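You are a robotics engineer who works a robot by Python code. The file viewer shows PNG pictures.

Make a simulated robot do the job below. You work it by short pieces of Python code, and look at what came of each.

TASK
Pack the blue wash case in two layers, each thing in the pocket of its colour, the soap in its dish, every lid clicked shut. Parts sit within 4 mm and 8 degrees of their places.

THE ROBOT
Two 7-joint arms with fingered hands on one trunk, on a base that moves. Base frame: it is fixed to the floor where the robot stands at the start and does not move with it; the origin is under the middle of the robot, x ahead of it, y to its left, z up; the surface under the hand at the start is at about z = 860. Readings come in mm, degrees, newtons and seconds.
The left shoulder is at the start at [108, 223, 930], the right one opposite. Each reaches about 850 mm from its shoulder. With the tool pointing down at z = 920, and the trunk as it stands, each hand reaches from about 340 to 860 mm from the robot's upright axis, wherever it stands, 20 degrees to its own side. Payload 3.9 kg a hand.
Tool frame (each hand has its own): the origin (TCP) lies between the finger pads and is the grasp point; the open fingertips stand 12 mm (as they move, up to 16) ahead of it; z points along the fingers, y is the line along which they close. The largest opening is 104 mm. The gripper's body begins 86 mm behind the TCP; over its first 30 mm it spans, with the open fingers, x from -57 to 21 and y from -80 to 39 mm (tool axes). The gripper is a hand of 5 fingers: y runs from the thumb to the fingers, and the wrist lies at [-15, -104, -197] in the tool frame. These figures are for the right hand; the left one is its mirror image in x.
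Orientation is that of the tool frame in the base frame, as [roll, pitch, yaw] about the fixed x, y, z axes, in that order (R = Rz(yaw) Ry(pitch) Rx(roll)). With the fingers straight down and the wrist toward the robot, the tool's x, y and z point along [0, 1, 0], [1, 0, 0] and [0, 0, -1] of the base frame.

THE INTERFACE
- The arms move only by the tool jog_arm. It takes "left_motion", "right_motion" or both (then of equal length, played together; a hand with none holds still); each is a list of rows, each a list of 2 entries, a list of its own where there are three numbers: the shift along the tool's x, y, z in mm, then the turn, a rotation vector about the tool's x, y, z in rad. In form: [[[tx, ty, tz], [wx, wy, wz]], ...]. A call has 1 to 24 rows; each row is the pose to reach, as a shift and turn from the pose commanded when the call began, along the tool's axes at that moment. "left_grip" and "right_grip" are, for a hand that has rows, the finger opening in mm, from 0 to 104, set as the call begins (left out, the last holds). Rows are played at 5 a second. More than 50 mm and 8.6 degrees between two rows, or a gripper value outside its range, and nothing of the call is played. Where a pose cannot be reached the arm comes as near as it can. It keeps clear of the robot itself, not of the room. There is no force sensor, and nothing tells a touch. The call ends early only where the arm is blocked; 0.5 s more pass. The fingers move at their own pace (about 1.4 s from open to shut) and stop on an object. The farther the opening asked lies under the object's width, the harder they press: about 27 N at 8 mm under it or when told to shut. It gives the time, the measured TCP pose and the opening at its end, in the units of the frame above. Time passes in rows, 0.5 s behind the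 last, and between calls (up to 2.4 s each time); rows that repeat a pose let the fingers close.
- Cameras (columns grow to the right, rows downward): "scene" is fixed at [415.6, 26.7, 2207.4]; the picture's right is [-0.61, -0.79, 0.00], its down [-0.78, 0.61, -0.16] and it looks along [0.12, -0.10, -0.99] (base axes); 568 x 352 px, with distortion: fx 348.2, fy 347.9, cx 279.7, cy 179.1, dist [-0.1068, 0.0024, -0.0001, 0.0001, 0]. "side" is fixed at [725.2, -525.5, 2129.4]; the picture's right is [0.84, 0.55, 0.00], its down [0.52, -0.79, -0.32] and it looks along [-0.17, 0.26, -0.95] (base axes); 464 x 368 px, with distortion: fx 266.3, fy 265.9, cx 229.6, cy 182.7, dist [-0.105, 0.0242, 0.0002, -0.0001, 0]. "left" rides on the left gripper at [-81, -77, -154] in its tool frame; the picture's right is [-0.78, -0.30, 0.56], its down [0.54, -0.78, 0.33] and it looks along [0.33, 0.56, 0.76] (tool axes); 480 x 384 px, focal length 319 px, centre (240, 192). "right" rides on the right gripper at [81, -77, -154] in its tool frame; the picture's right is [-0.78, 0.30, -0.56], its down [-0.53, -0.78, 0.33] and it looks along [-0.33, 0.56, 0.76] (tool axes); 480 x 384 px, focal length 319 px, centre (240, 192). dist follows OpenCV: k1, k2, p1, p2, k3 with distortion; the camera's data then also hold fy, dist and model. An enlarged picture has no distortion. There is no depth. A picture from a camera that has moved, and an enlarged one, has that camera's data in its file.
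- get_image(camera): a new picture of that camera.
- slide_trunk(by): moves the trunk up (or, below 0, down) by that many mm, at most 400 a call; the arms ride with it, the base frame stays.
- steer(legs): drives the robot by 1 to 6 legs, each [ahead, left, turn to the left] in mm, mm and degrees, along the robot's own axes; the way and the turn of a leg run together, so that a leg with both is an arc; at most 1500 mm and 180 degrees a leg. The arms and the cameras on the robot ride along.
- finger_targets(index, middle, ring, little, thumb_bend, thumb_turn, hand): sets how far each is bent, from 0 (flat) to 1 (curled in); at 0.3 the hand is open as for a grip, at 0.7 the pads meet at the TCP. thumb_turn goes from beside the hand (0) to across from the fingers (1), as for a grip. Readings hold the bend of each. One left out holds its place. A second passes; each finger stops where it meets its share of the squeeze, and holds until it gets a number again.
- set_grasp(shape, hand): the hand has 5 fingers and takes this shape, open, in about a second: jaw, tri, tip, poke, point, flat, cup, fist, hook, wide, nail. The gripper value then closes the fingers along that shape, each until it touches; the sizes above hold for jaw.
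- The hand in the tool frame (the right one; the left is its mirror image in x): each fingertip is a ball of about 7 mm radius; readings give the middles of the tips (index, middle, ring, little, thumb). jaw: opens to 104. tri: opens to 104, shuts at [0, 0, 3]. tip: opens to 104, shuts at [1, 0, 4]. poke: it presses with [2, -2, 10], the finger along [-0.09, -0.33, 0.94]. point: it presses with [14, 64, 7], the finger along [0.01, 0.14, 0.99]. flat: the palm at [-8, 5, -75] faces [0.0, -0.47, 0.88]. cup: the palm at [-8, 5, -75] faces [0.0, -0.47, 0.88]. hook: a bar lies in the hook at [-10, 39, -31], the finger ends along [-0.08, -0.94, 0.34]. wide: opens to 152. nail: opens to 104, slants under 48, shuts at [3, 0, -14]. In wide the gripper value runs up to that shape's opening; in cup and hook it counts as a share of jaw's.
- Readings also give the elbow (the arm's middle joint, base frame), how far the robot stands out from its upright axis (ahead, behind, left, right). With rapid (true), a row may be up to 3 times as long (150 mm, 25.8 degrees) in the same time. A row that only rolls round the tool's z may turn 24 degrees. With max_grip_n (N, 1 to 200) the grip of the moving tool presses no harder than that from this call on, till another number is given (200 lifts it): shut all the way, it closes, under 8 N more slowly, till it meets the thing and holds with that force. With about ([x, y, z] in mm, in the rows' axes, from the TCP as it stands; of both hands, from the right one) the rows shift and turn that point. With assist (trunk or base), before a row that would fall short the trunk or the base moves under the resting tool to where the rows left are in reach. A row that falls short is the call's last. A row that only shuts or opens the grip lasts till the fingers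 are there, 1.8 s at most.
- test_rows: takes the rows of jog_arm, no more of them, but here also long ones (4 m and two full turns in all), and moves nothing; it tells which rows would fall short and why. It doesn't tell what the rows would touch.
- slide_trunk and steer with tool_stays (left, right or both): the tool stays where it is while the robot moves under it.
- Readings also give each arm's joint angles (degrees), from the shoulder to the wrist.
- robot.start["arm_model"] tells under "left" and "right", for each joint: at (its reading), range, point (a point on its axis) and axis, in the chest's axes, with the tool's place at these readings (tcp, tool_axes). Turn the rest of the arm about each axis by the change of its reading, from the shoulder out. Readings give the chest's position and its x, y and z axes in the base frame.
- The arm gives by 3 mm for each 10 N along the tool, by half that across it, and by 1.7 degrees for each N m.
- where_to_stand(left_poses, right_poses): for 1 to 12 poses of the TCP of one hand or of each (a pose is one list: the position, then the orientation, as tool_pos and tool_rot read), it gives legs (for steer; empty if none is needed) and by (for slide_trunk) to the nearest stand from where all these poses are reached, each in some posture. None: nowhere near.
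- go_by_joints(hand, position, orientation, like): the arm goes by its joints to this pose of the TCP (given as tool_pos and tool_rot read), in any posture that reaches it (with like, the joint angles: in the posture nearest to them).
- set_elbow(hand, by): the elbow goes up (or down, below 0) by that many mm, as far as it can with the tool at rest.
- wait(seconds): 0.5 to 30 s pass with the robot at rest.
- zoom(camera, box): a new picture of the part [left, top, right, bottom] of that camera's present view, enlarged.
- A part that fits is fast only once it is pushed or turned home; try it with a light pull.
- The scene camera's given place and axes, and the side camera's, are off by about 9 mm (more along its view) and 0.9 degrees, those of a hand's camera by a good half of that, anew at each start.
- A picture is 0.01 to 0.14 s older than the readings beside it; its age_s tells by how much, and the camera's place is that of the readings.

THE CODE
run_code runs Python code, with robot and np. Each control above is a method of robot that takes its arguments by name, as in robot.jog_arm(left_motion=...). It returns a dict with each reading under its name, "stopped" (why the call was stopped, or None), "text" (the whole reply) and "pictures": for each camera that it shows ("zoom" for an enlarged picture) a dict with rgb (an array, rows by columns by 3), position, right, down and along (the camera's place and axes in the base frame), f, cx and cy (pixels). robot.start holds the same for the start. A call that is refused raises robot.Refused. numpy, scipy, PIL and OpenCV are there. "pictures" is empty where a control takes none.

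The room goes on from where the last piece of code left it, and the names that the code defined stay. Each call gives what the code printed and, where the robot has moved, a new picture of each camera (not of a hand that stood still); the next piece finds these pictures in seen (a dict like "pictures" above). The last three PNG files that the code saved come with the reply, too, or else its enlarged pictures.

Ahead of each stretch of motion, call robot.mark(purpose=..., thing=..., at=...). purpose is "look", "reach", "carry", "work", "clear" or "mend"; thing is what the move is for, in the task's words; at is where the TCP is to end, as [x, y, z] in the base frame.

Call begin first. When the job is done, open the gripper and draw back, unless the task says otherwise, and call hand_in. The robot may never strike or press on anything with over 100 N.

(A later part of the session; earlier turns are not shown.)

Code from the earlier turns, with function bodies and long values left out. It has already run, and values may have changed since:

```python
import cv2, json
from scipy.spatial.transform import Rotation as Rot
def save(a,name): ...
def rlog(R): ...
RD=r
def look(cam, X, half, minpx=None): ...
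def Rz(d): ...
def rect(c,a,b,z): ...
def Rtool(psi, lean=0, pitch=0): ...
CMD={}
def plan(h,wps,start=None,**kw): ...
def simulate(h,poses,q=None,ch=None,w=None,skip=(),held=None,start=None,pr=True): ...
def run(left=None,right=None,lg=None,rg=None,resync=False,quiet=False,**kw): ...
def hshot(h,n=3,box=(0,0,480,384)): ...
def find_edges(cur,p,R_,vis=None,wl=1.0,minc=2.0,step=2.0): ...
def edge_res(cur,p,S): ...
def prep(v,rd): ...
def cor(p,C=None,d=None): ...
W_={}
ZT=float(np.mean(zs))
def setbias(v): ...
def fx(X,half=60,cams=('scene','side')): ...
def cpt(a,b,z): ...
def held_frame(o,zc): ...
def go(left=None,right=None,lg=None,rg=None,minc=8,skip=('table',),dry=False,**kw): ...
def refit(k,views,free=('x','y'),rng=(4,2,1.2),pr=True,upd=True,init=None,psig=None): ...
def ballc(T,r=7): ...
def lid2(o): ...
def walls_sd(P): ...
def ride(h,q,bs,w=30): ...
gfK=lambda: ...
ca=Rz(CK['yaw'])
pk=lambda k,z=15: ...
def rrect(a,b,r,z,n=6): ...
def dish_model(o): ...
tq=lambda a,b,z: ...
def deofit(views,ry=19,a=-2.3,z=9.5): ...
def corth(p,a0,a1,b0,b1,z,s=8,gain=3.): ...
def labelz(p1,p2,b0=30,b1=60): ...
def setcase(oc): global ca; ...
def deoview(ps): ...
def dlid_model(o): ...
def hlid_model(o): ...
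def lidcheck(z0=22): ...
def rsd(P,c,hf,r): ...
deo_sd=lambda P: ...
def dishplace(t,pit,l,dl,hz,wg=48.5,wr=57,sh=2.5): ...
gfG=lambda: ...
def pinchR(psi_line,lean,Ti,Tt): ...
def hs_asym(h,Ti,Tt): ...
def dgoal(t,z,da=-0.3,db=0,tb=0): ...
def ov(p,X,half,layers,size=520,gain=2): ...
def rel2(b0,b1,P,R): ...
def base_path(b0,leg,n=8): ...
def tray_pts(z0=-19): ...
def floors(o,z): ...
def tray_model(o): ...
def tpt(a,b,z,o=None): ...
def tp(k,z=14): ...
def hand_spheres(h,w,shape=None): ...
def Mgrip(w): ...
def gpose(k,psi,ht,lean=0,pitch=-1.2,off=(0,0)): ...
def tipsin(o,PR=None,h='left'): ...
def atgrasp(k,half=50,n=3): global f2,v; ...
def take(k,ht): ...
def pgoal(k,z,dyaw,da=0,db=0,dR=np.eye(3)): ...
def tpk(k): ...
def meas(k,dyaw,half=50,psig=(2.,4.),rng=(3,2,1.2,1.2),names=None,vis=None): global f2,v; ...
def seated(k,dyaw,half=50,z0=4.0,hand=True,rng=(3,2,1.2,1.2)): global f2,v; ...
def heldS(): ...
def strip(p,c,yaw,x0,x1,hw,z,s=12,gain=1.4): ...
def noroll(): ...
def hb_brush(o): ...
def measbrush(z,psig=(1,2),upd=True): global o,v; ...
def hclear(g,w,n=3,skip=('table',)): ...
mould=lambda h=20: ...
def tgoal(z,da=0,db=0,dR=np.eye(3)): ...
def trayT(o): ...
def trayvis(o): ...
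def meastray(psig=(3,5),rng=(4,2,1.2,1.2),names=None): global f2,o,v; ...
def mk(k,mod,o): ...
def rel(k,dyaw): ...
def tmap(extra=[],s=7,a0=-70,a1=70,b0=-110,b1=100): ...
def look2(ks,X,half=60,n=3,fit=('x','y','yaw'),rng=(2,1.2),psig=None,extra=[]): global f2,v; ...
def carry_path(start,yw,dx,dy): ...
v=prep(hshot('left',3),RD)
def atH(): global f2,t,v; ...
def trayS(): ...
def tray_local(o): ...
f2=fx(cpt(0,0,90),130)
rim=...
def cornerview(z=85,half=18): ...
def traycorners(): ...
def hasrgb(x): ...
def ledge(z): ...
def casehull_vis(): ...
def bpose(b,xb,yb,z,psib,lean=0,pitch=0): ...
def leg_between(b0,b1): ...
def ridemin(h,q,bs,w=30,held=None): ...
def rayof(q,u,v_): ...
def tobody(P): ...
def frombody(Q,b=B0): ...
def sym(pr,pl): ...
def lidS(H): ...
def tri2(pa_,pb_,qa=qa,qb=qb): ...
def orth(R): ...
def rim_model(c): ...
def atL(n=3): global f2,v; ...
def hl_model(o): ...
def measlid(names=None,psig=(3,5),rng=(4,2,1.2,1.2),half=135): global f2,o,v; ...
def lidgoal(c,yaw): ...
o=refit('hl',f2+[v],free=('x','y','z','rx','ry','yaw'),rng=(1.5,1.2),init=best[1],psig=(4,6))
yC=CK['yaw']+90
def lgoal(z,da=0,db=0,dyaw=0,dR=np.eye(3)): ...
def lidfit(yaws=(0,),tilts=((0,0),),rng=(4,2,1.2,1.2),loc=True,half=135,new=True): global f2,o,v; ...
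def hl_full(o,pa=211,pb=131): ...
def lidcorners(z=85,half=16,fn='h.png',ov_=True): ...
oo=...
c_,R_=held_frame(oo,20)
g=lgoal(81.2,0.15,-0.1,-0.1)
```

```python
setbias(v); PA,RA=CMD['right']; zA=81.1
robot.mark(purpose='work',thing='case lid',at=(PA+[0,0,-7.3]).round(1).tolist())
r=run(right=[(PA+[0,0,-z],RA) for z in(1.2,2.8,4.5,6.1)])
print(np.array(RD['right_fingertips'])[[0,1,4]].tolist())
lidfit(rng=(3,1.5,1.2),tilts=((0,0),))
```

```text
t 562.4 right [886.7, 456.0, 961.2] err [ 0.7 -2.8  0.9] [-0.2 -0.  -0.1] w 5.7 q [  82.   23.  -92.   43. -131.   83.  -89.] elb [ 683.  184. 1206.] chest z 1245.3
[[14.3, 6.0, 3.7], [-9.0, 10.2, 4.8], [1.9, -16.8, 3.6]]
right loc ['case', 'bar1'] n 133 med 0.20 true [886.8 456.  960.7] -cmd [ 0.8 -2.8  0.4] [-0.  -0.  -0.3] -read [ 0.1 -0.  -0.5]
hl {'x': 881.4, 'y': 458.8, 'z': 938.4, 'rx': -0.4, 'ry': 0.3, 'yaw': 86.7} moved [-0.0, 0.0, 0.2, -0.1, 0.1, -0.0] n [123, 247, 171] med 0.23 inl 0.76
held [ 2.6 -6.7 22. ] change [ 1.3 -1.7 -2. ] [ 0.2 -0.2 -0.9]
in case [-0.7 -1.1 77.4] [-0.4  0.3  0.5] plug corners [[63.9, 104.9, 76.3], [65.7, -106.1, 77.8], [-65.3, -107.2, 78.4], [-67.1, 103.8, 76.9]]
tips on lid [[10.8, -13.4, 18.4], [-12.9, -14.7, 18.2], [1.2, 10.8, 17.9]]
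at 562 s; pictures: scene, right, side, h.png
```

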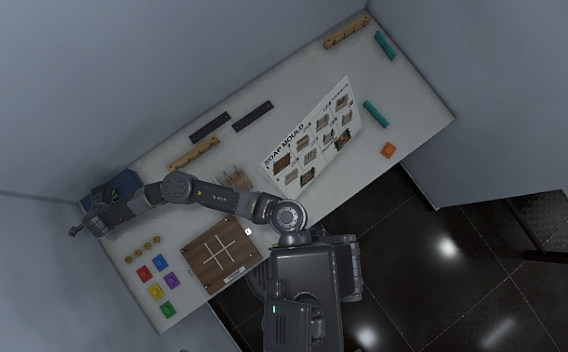

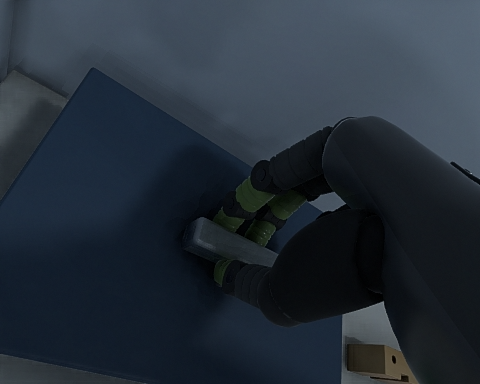

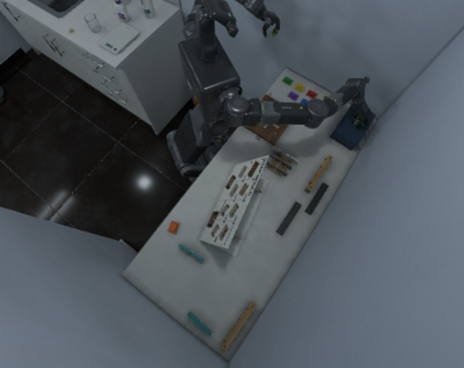

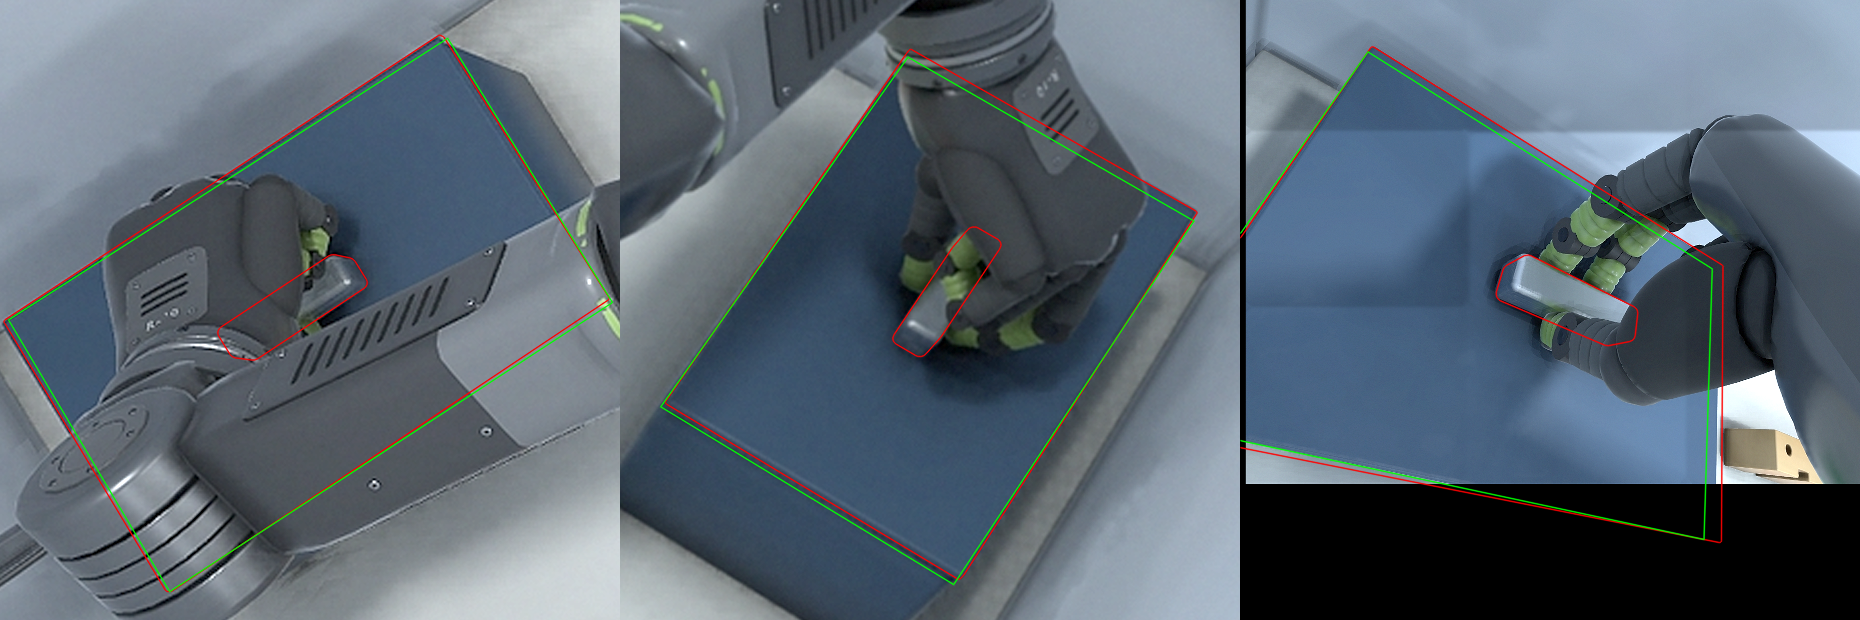

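```python
v=prep(hshot('right',3),RD); f2=fx(cpt(0,0,85),145)
def lidfix(vs,zs=(74,76,78),pr=True):
    out=[]
    for z in zs:
        cc=cpt(0,0,z)
        oo=refit('hl',vs,free=('x','y','z','rx','ry','yaw'),rng=(2,1.2,1.2),init=dict(x=cc[0],y=cc[1],z=cc[2],rx=0,ry=0,yaw=yC),psig=(4,6),upd=False,pr=False); cur=hl_model(oo); n_=0
        for p_ in vs:
            S=find_edges(cur,cor(p_),1.2,None,W_['hl']['wl'])
            if S: n_+=(abs(edge_res(cur,cor(p_),S))<.4).sum()
        c_,R_=held_frame(oo,20); out.append((n_,oo))
        if pr: print(z,n_,((c_-cpt(0,0,0))@ca).round(1),np.degrees(rlog(ca.T@R_@Rz(-90))).round(1))
    return max(out,key=lambda x:x[0])[1]
lidfix(f2); o=lidfix(f2+[v]); W_['hl']['o']=o
lidcorners(z=82)
save(np.hstack([ov(p_,cpt(0,0,85),135,[(hl_model(o),(255,0,0))],620,1.8) for p_ in f2+[v]]),'h2.png')
```

```text
74 298 [-0.3  0.2 76.2] [-0.1  0.2  0.6]
76 309 [-0.5  0.1 77.6] [-0.2  1.2  0.5]
78 290 [-0.5  0.1 77.6] [-0.2  1.2  0.5]
74 360 [-0.3 -1.2 76.7] [0.3 0.3 0.6]
76 373 [-0.6 -0.9 77.6] [-1.1  0.2  0.1]
78 389 [-0.5 -1.1 77.5] [-1.5 -0.2  0.3]
at 562 s; pictures: h.png, h2.png
```

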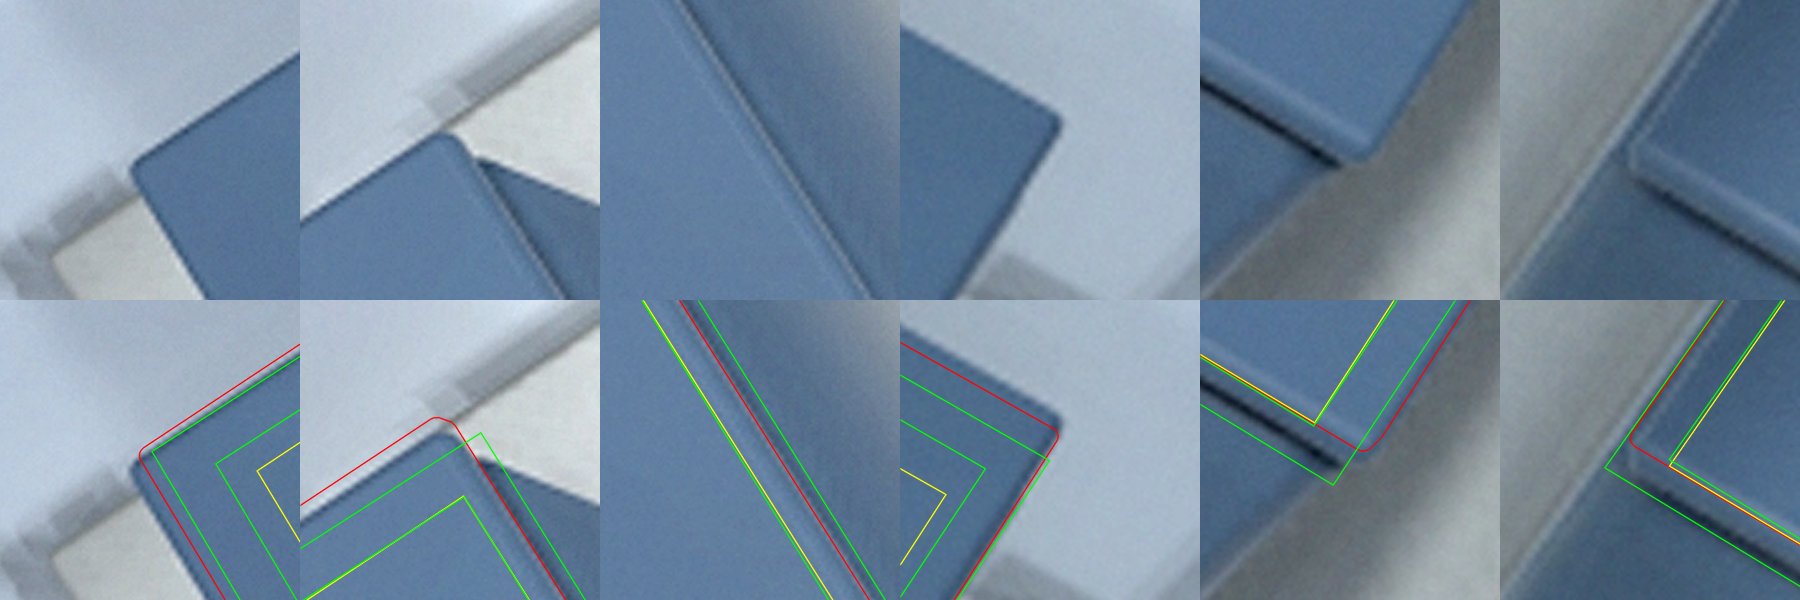

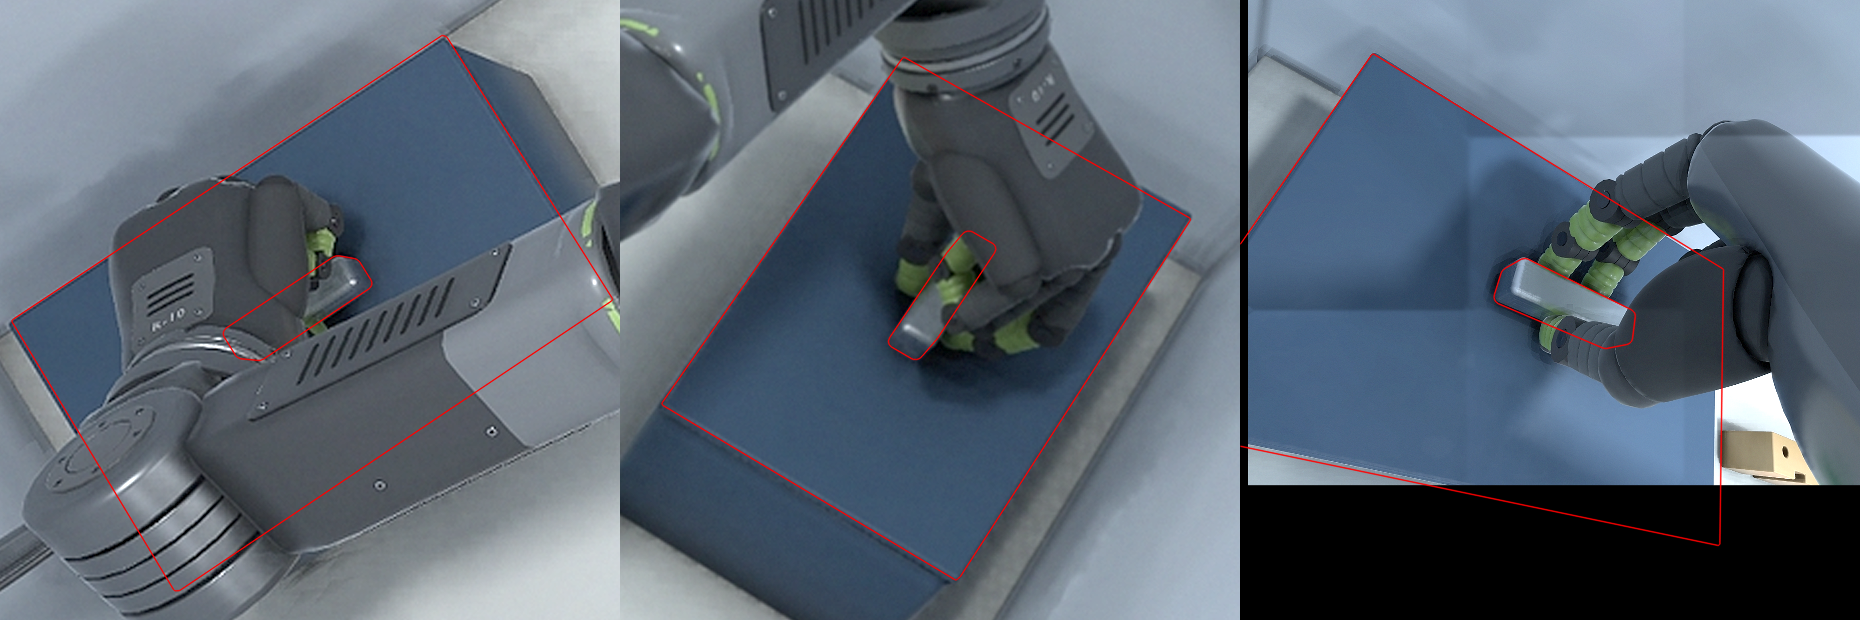

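```python
PB=CMD['right'][0].copy()
r=run(right=[(PB+[-0.4*s_,1.8*s_,-z],RA) for s_,z in((.6,1.5),(1,3.5),(1,5.5),(1,7.5),(1,9.5),(1,11))])
print(np.array(RD['right_fingertips'])[[0,1,4]].tolist(),RD['right_bend'])
v=prep(hshot('right',3),RD); f2=fx(cpt(0,0,85),145)
o=lidfix(f2,zs=(73,75,77)); W_['hl']['o']=o
lidcorners(z=82)
save(np.hstack([ov(p_,cpt(0,0,85),135,[(hl_model(o),(255,0,0))],620,1.8) for p_ in f2+[v]]),'h2.png')
```

```text
t 563.8 right [885.6, 458.8, 959.3] err [-0.  -1.8 10. ] [ 0.3 -0.3 -0.2] w 5.9 q [  82.   22.  -92.   41. -131.   82.  -89.] elb [ 684.  186. 1202.] chest z 1245.7
[[14.3, 6.0, 3.7], [-8.7, 9.9, 3.3], [1.9, -16.8, 3.6]] [0.69, 0.68, 1.0, 1.0, 0.63, 1.0]
73 307 [-0.6  0.4 77.2] [-0.3  1.1  0.5]
75 303 [-0.6  0.4 77.2] [-0.3  1.1  0.5]
77 308 [-0.6  0.4 77.2] [-0.3  1.1  0.5]
at 564 s; pictures: scene, side, h.png, h2.png
```

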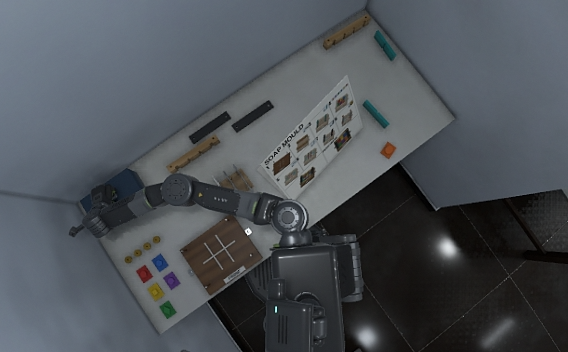

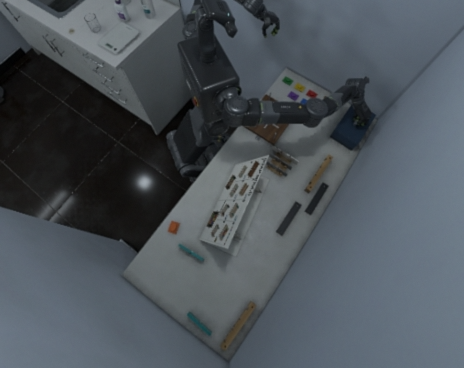

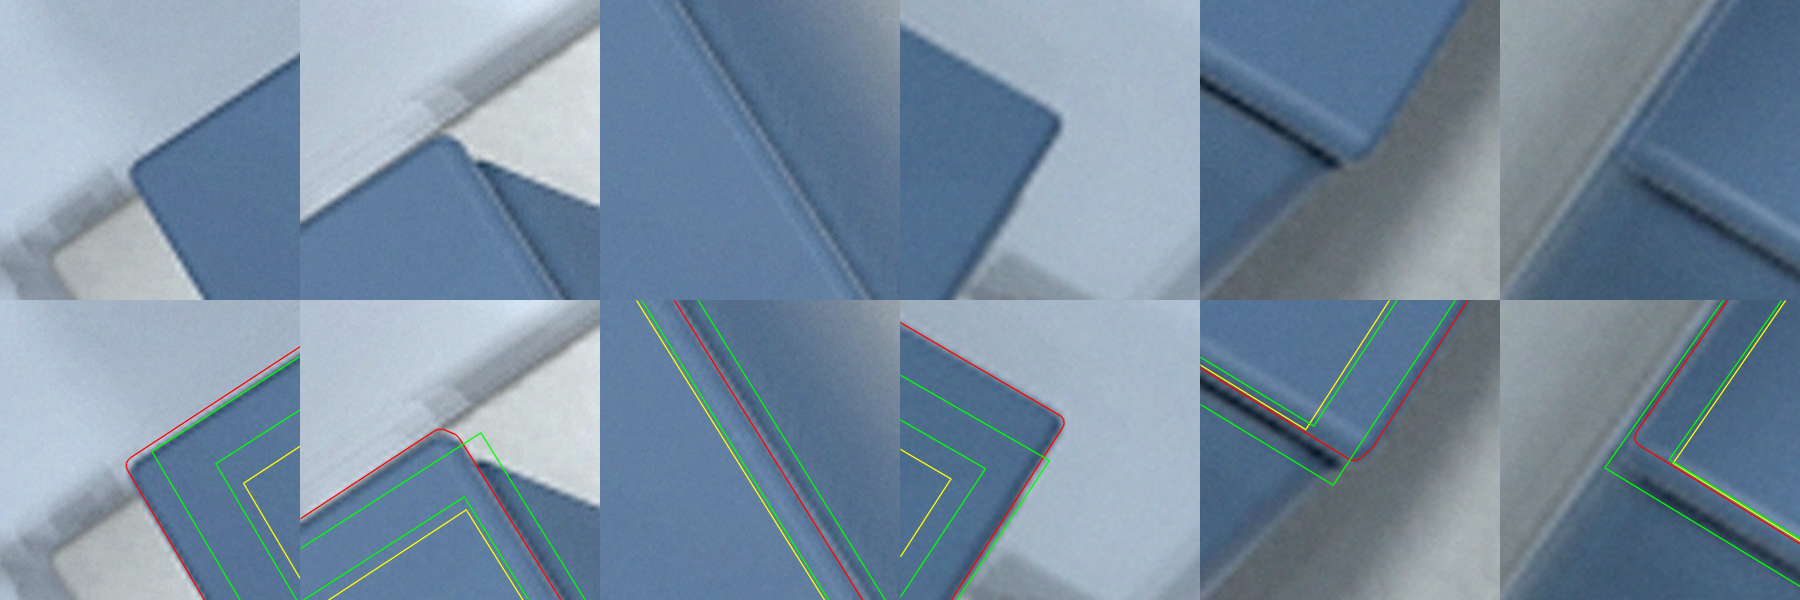

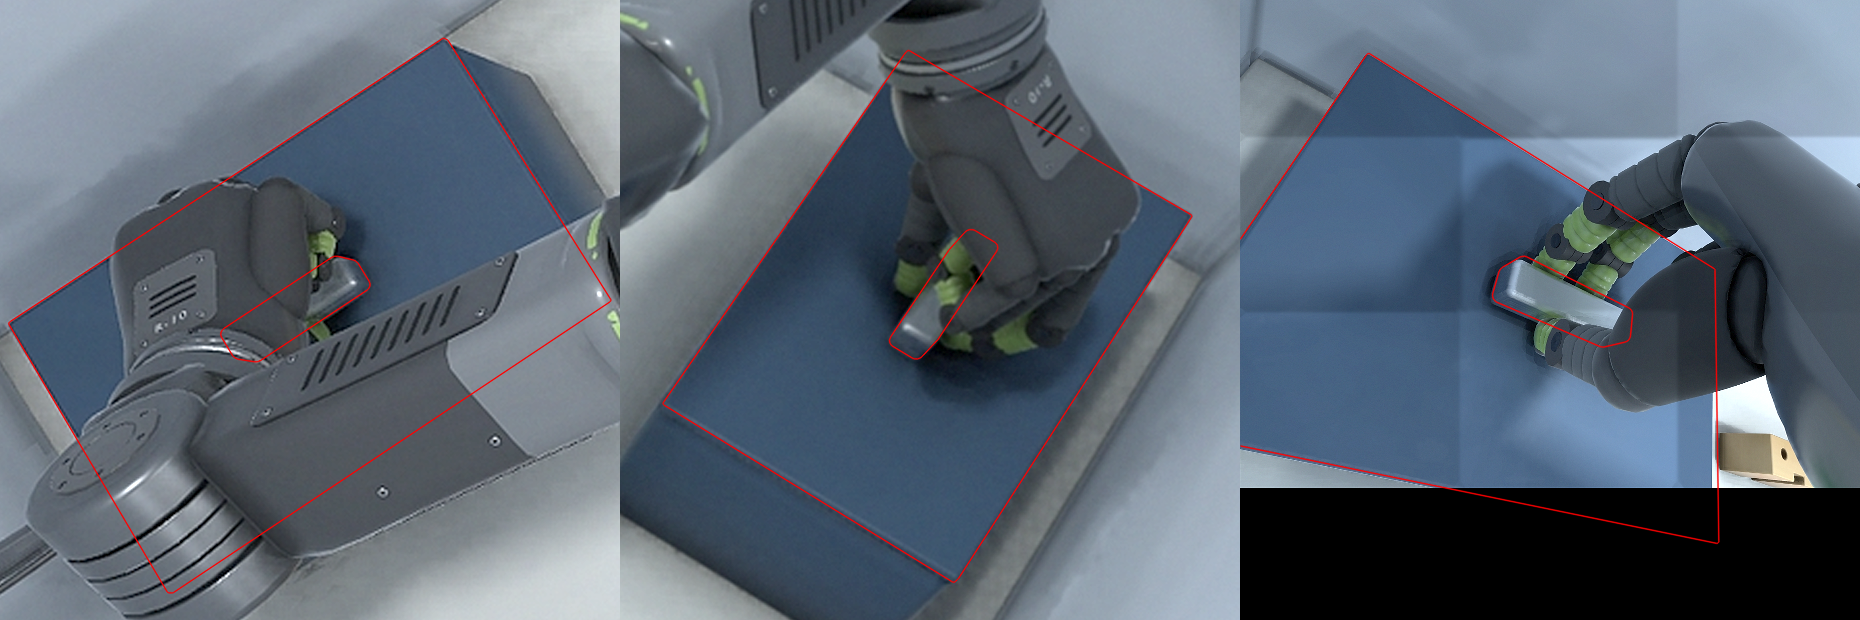

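```python
PC=CMD['right'][0].copy()
r=run(right=[(PC+[0,0,-z],RA) for z in(1.8,3.6,5.2)])
print(np.array(RD['right_fingertips'])[[0,1,4]].tolist(),RD['right_bend'])
v=prep(hshot('right',3),RD); f2=fx(cpt(0,0,85),145)
o=lidfix(f2,zs=(73,75,77)); W_['hl']['o']=o
lidcorners(z=82)
save(np.hstack([ov(p_,cpt(0,0,85),135,[(hl_model(o),(255,0,0))],620,1.8) for p_ in f2+[v]]),'h2.png')
```

```text
t 564.7 right [885.3, 460.1, 958.2] err [-0.3 -0.5 14.1] [ 0.5 -0.4 -0.2] w 8.2 q [  82.   22.  -92.   40. -131.   81.  -89.] elb [ 677.  188. 1201.] chest z 1246.0
[[9.7, 8.0, 4.0], [-9.0, 11.4, 4.5], [-1.5, -16.9, 3.2]] [0.69, 0.67, 1.0, 1.0, 0.64, 1.0]
73 324 [-0.3  0.9 74.5] [-0.9 -0.2  0.3]
75 313 [-0.2  1.1 74.1] [-1.  -0.5  0.3]
77 314 [-0.2  1.1 74.1] [-1.  -0.5  0.3]
at 565 s; pictures: scene, side, h.png, h2.png
```

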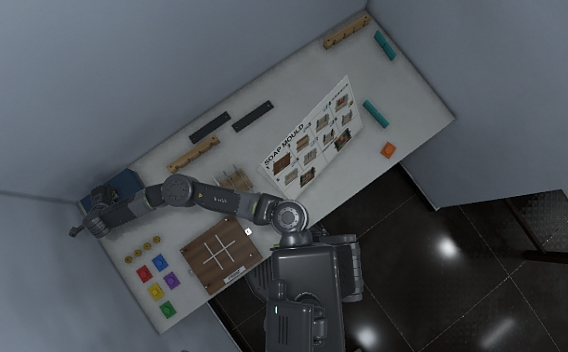

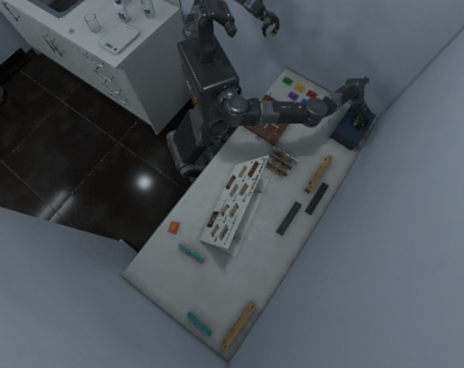

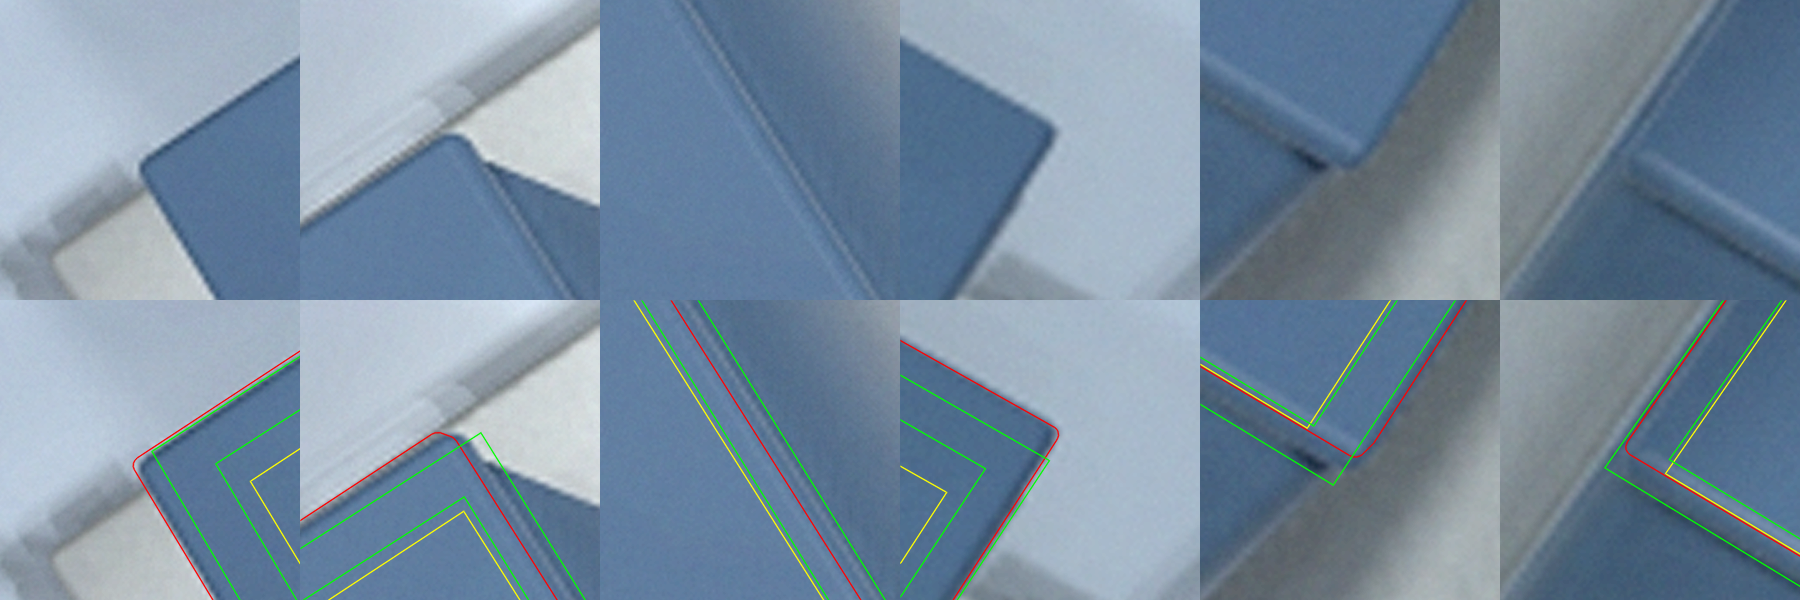

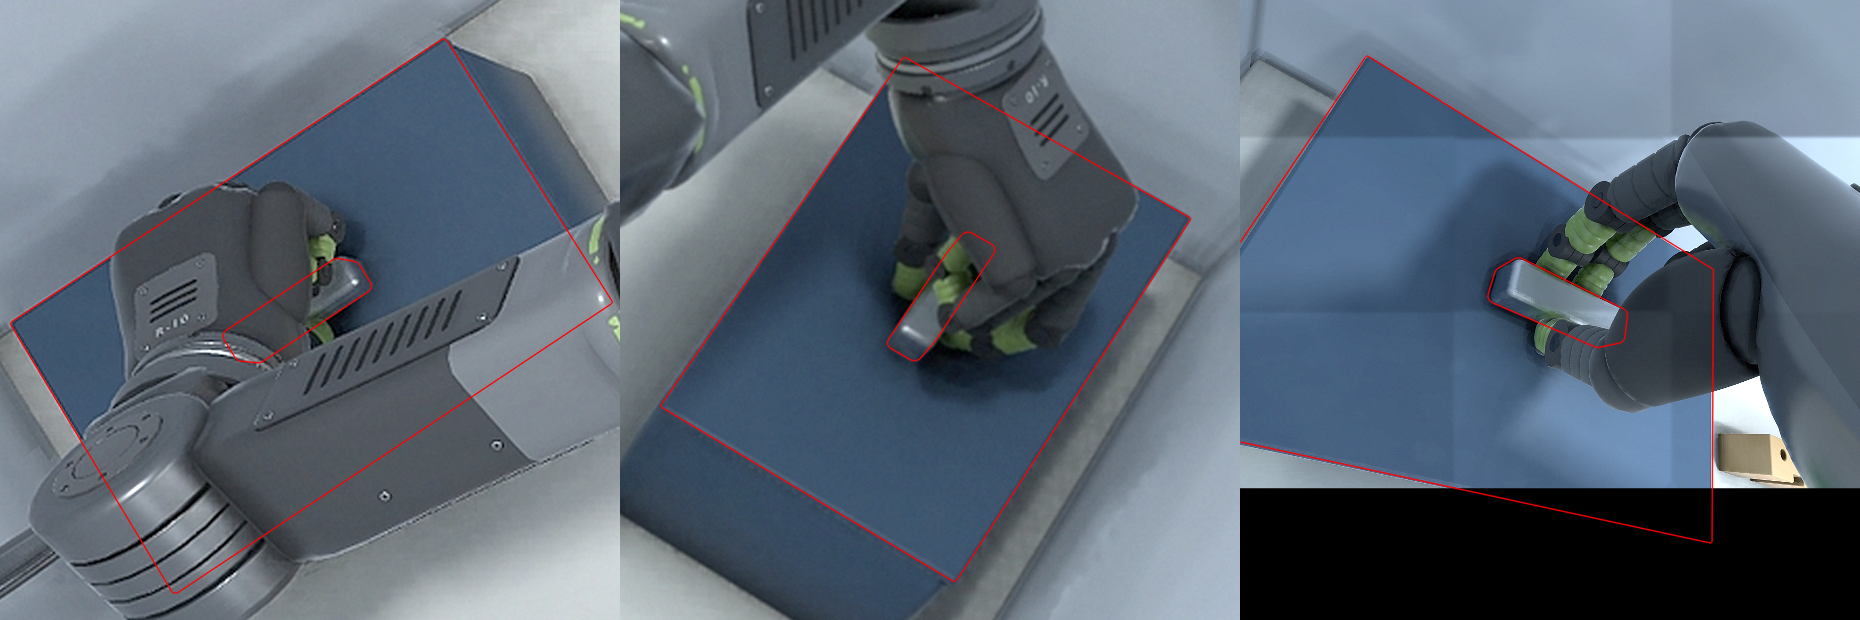

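```python
def cornerpics():
    out=[]
    for ci,lst in((0,[(70,110),(70,-108)]),(1,[(70,110),(70,-108),(-68,-108),(0,-108)])):
        for a,b in lst:
            X=cpt(a,b,82); out.append(ov(fx(X,25)[ci],X,14,[],300,2.6))
    return out
cp_pressed=cornerpics()
PD=CMD['right'][0].copy(); zN=RD['right_tool_pos'][2]+1.2
r=run(right=[(np.r_[PD[:2],z],RA) for z in(PD[2]+4,PD[2]+9,zN-2,zN+1,zN+3.2,zN+3.2)])
print(np.array(RD['right_fingertips'])[[0,1,4]].tolist(),RD['right_bend'])
cp_pull=cornerpics(); save(np.vstack([np.hstack(cp_pressed),np.hstack(cp_pull)]),'h.png')
for a_,b_ in zip(cp_pressed,cp_pull):
    g1,g2=[cv2.GaussianBlur(cv2.cvtColor(np.ascontiguousarray(x),cv2.COLOR_RGB2GRAY).astype('f4'),(0,0),2) for x in(a_,b_)]
    try: cc,M=cv2.findTransformECC(g1,g2,np.eye(2,3,dtype='f4'),cv2.MOTION_TRANSLATION); print(round(cc,3),(M[:,2]*28/300).round(2))
    except Exception as e: print('no fit')
```

```text
t 566.1 right [885.8, 460.1, 958.4] err [ 0.2 -0.5 -4.2] [ 0.1  0.1 -0. ] w 7.0 q [  82.   23.  -92.   42. -131.   82.  -89.] elb [ 681.  187. 1204.] chest z 1245.6
[[10.1, 7.2, 4.7], [-9.0, 11.4, 4.5], [-1.5, -16.9, 3.2]] [0.68, 0.67, 1.0, 1.0, 0.64, 1.0]
0.997 [-0.  0.]
0.999 [-0.  0.]
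0.996 [ 0. -0.]
0.993 [ 0. -0.]
0.986 [0. 0.]
0.954 [ 0. -0.]
at 566 s; pictures: scene, left, side, h.png
```

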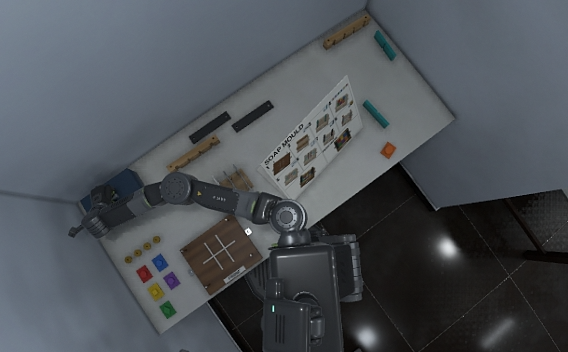

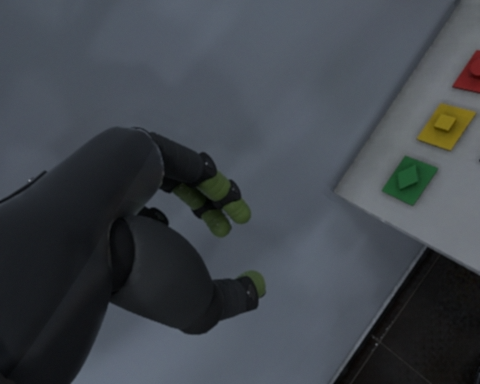

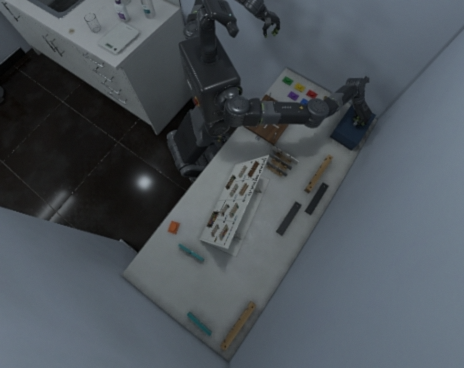

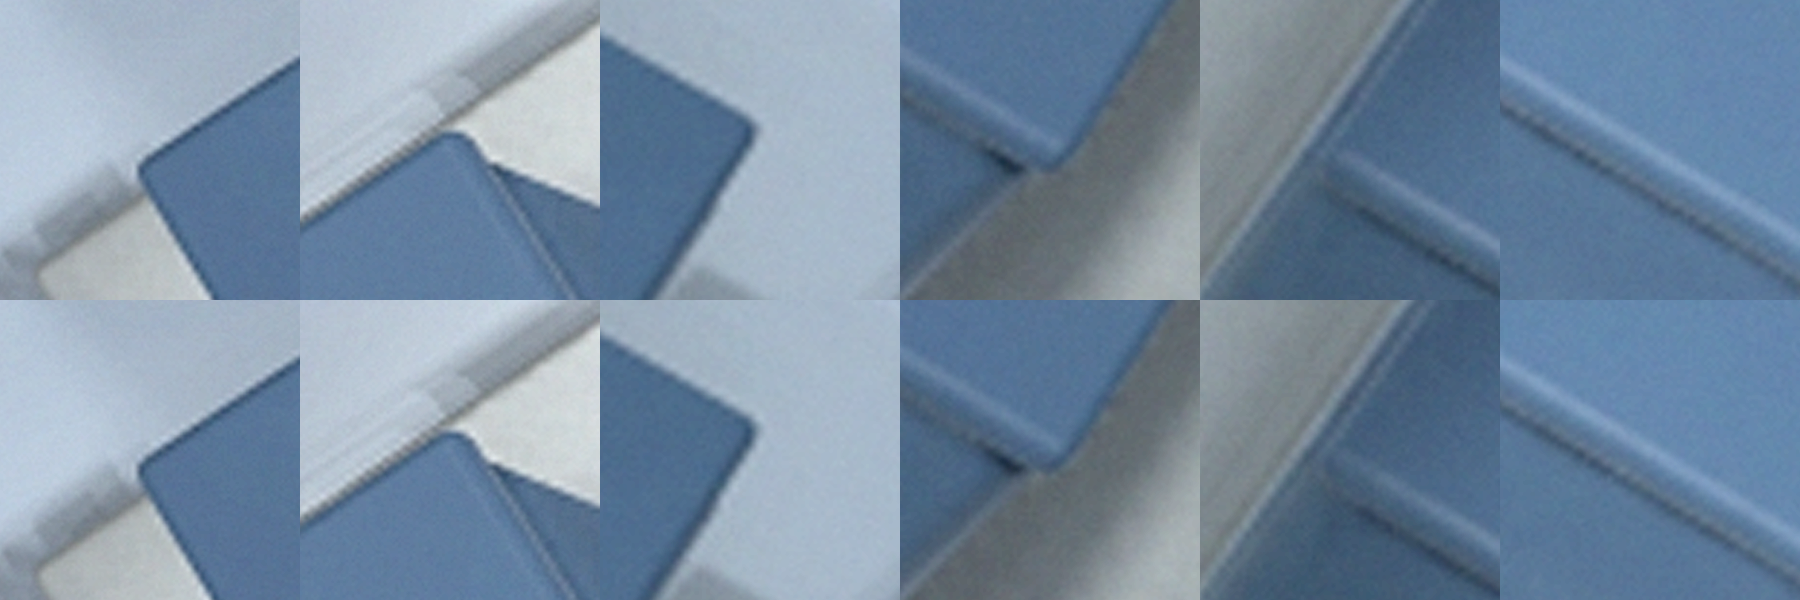

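```python
P0,R0=CMD['right']; gE=(np.array([735,300,1075.]),Rtool(0,0,0))
p=[(P0,R0)]+plan('right',[(P0+[0,0,55],R0,25),gE],v0=5,v1=8,acc=10,vmax=42)
s=simulate('right',p,w=60,skip=('table',))
robot.mark(purpose='clear',thing='case lid',at=gE[0].tolist())
r=go(right=p,rg=60,minc=8)
cp_free=cornerpics()
for a_,b_ in zip(cp_pressed,cp_free):
    g1,g2=[cv2.GaussianBlur(cv2.cvtColor(np.ascontiguousarray(x),cv2.COLOR_RGB2GRAY).astype('f4'),(0,0),2) for x in(a_,b_)]
    try: cc,M=cv2.findTransformECC(g1,g2,np.eye(2,3,dtype='f4'),cv2.MOTION_TRANSLATION); print(round(cc,3),(M[:,2]*28/300).round(2))
    except Exception as e: print('no fit')
v=prep(hshot('right',3),RD); f2=fx(cpt(0,0,60),150); o=lidfix(f2,zs=(73,75))
save(np.hstack([ov(p_,cpt(0,0,60),140,[],620,1.9) for p_ in f2+[v]]),'h.png')
```

```text
right rows 12 ikerr 0.2 jm 6 q [  92.   57.  -87.  118. -122.  109.  -70.] elb [ 752.    8. 1251.] | hand-caseF 23@0, hand-caseN 29@0, hand-wallL 30@0, hand-wallB 47@0, arm-board 66@11
right rows 12 ikerr 0.2 jm 6 q [  92.   57.  -87.  118. -122.  109.  -70.] elb [ 752.    8. 1251.] | hand-caseF 23@0, hand-caseN 29@0, hand-wallL 30@0, hand-wallB 47@0, arm-board 66@11
t 570.2 right [735.2, 297.6, 1074.9] err [ 0.2 -2.4 -0.1] [-0.  -0.2 -0.1] w 61.4 q [  92.   57.  -87.  118. -122.  109.  -70.] elb [ 750.    6. 1254.] chest z 1244.6
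0.996 [-0.  0.]
0.993 [-0.  0.]
0.996 [ 0. -0.]
0.986 [ 0.  -0.1]
0.951 [-0.3 -0.2]
0.976 [ 0.1 -0. ]
73 618 [-0.5 -0.1 74.3] [-0.  -0.3  0.6]
75 620 [-0.8  0.3 75.4] [-0.9 -0.4  0.3]
at 570 s; pictures: scene, right, side, h.png
```

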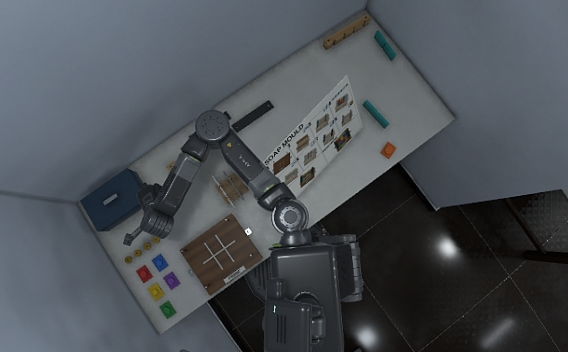

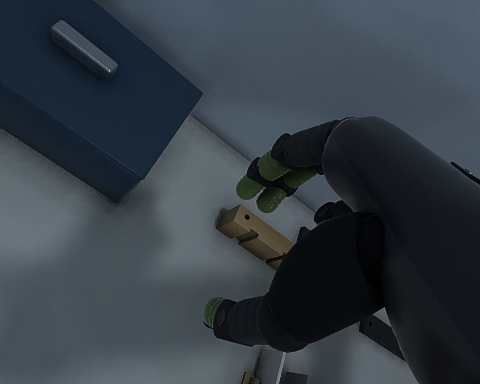

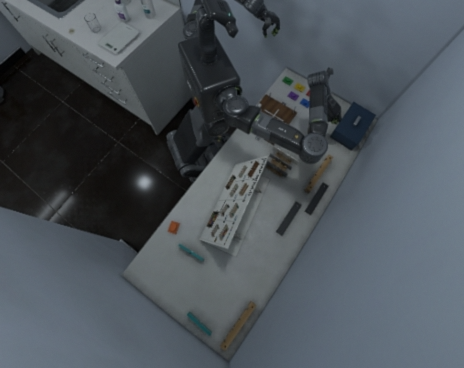

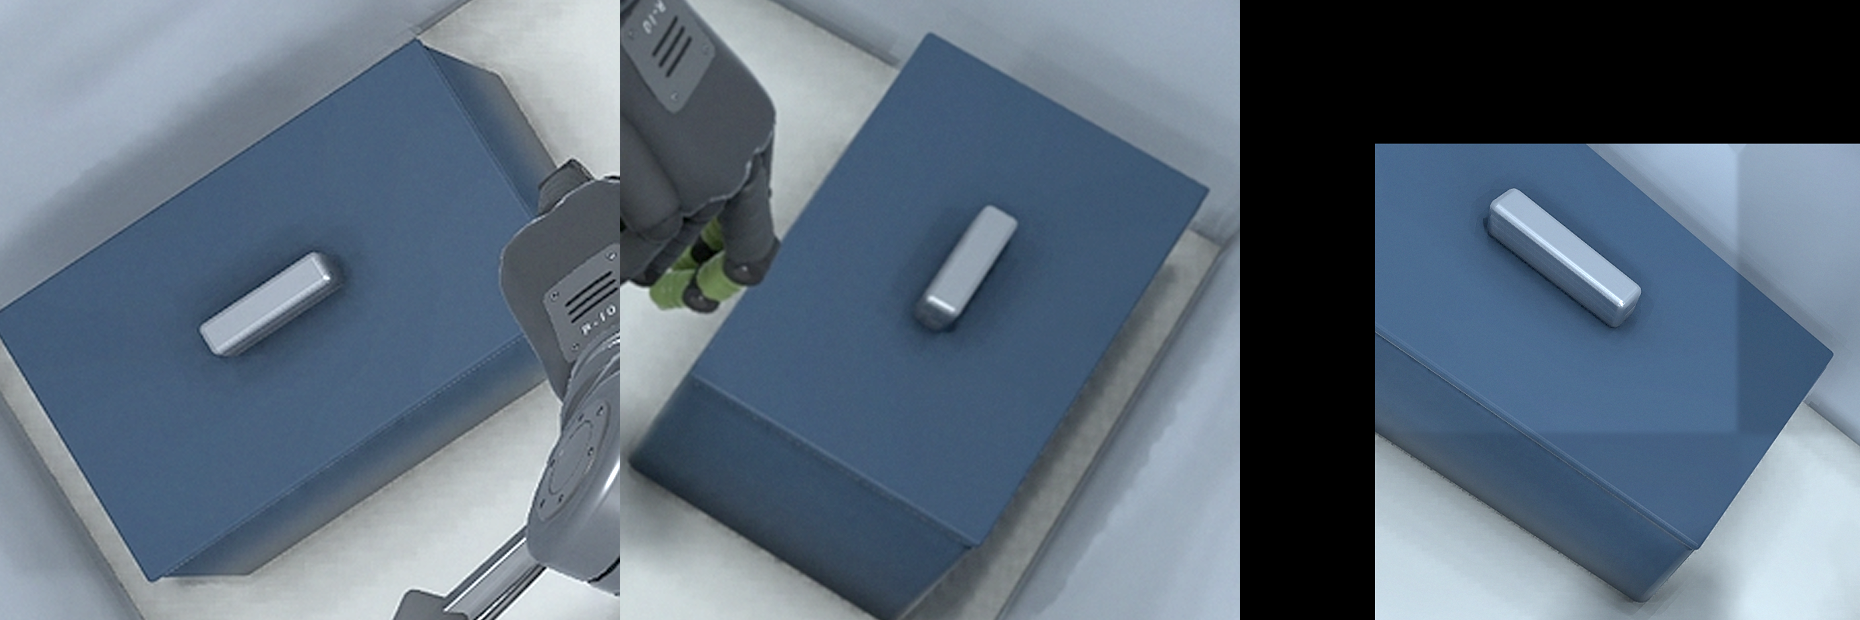

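```python
ims=[]
for a,b in[(-70,-108),(-70,-40),(-70,20)]:
    X=cpt(a,b,80); vz=prep(look('right',X,25),RD); ims.append(ov(vz,X,22,[],560,3.0))
save(np.hstack(ims),'h.png')
s0=robot.start['pictures']; ims=[]
for c in('scene','side'):
    n_=robot.get_image(camera=c)['pictures'][c]['rgb']; ims.append(np.hstack([cv2.resize(np.ascontiguousarray(x),(880,int(880*x.shape[0]/x.shape[1])),interpolation=cv2.INTER_CUBIC) for x in(s0[c]['rgb'],n_)]))
save(np.clip(np.vstack(ims)*1.4,0,255).astype('u1'),'h2.png')
for k in('nut0','nut1','nut2','nut3','tR','tB','tY','tP','tG','tO','black1','black2'):
    oo=W_[k]['o']
    try: refit(k,fx([oo['x'],oo['y'],ZT+5],110 if k.startswith('black') else 45),free=('x','y'),rng=(3,1.5),upd=False)
    except Exception as e: print(k,'hidden')
```

```text
nut0 hidden
nut1 {'x': 674.3, 'y': 477.3} moved [-0.2, 0.0] n [53] med 0.13 inl 0.87
nut2 {'x': 676.1, 'y': 522.3} moved [-0.2, 0.0] n [55] med 0.18 inl 0.85
nut3 {'x': 677.7, 'y': 567.4} moved [-0.4, 0.0] n [56] med 0.19 inl 0.82
tR {'x': 595.8, 'y': 550.0} moved [-0.4, -0.0] n [101] med 0.20 inl 0.98
tB {'x': 593.0, 'y': 475.1} moved [-0.1, 0.0] n [101, 41] med 0.18 inl 0.90
tY {'x': 514.0, 'y': 553.2} moved [-0.1, 0.0] n [102, 84] med 0.12 inl 0.98
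tP {'x': 511.1, 'y': 478.3} moved [-0.2, 0.1] n [102, 95] med 0.17 inl 0.97
tG {'x': 431.8, 'y': 552.8} moved [-0.1, 0.0] n [75, 65] med 0.07 inl 0.94
tO {'x': 391.3, 'y': -504.7} moved [-0.1, -0.1] n [99, 100] med 0.15 inl 0.92
black1 {'x': 905.0, 'y': 3.0} moved [0.1, 0.1] n [235] med 0.08 inl 0.88
black2 {'x': 835.8, 'y': -161.3} moved [0.1, 0.2] n [177, 219] med 0.09 inl 0.93
at 570 s; pictures: h.png, h2.png
```

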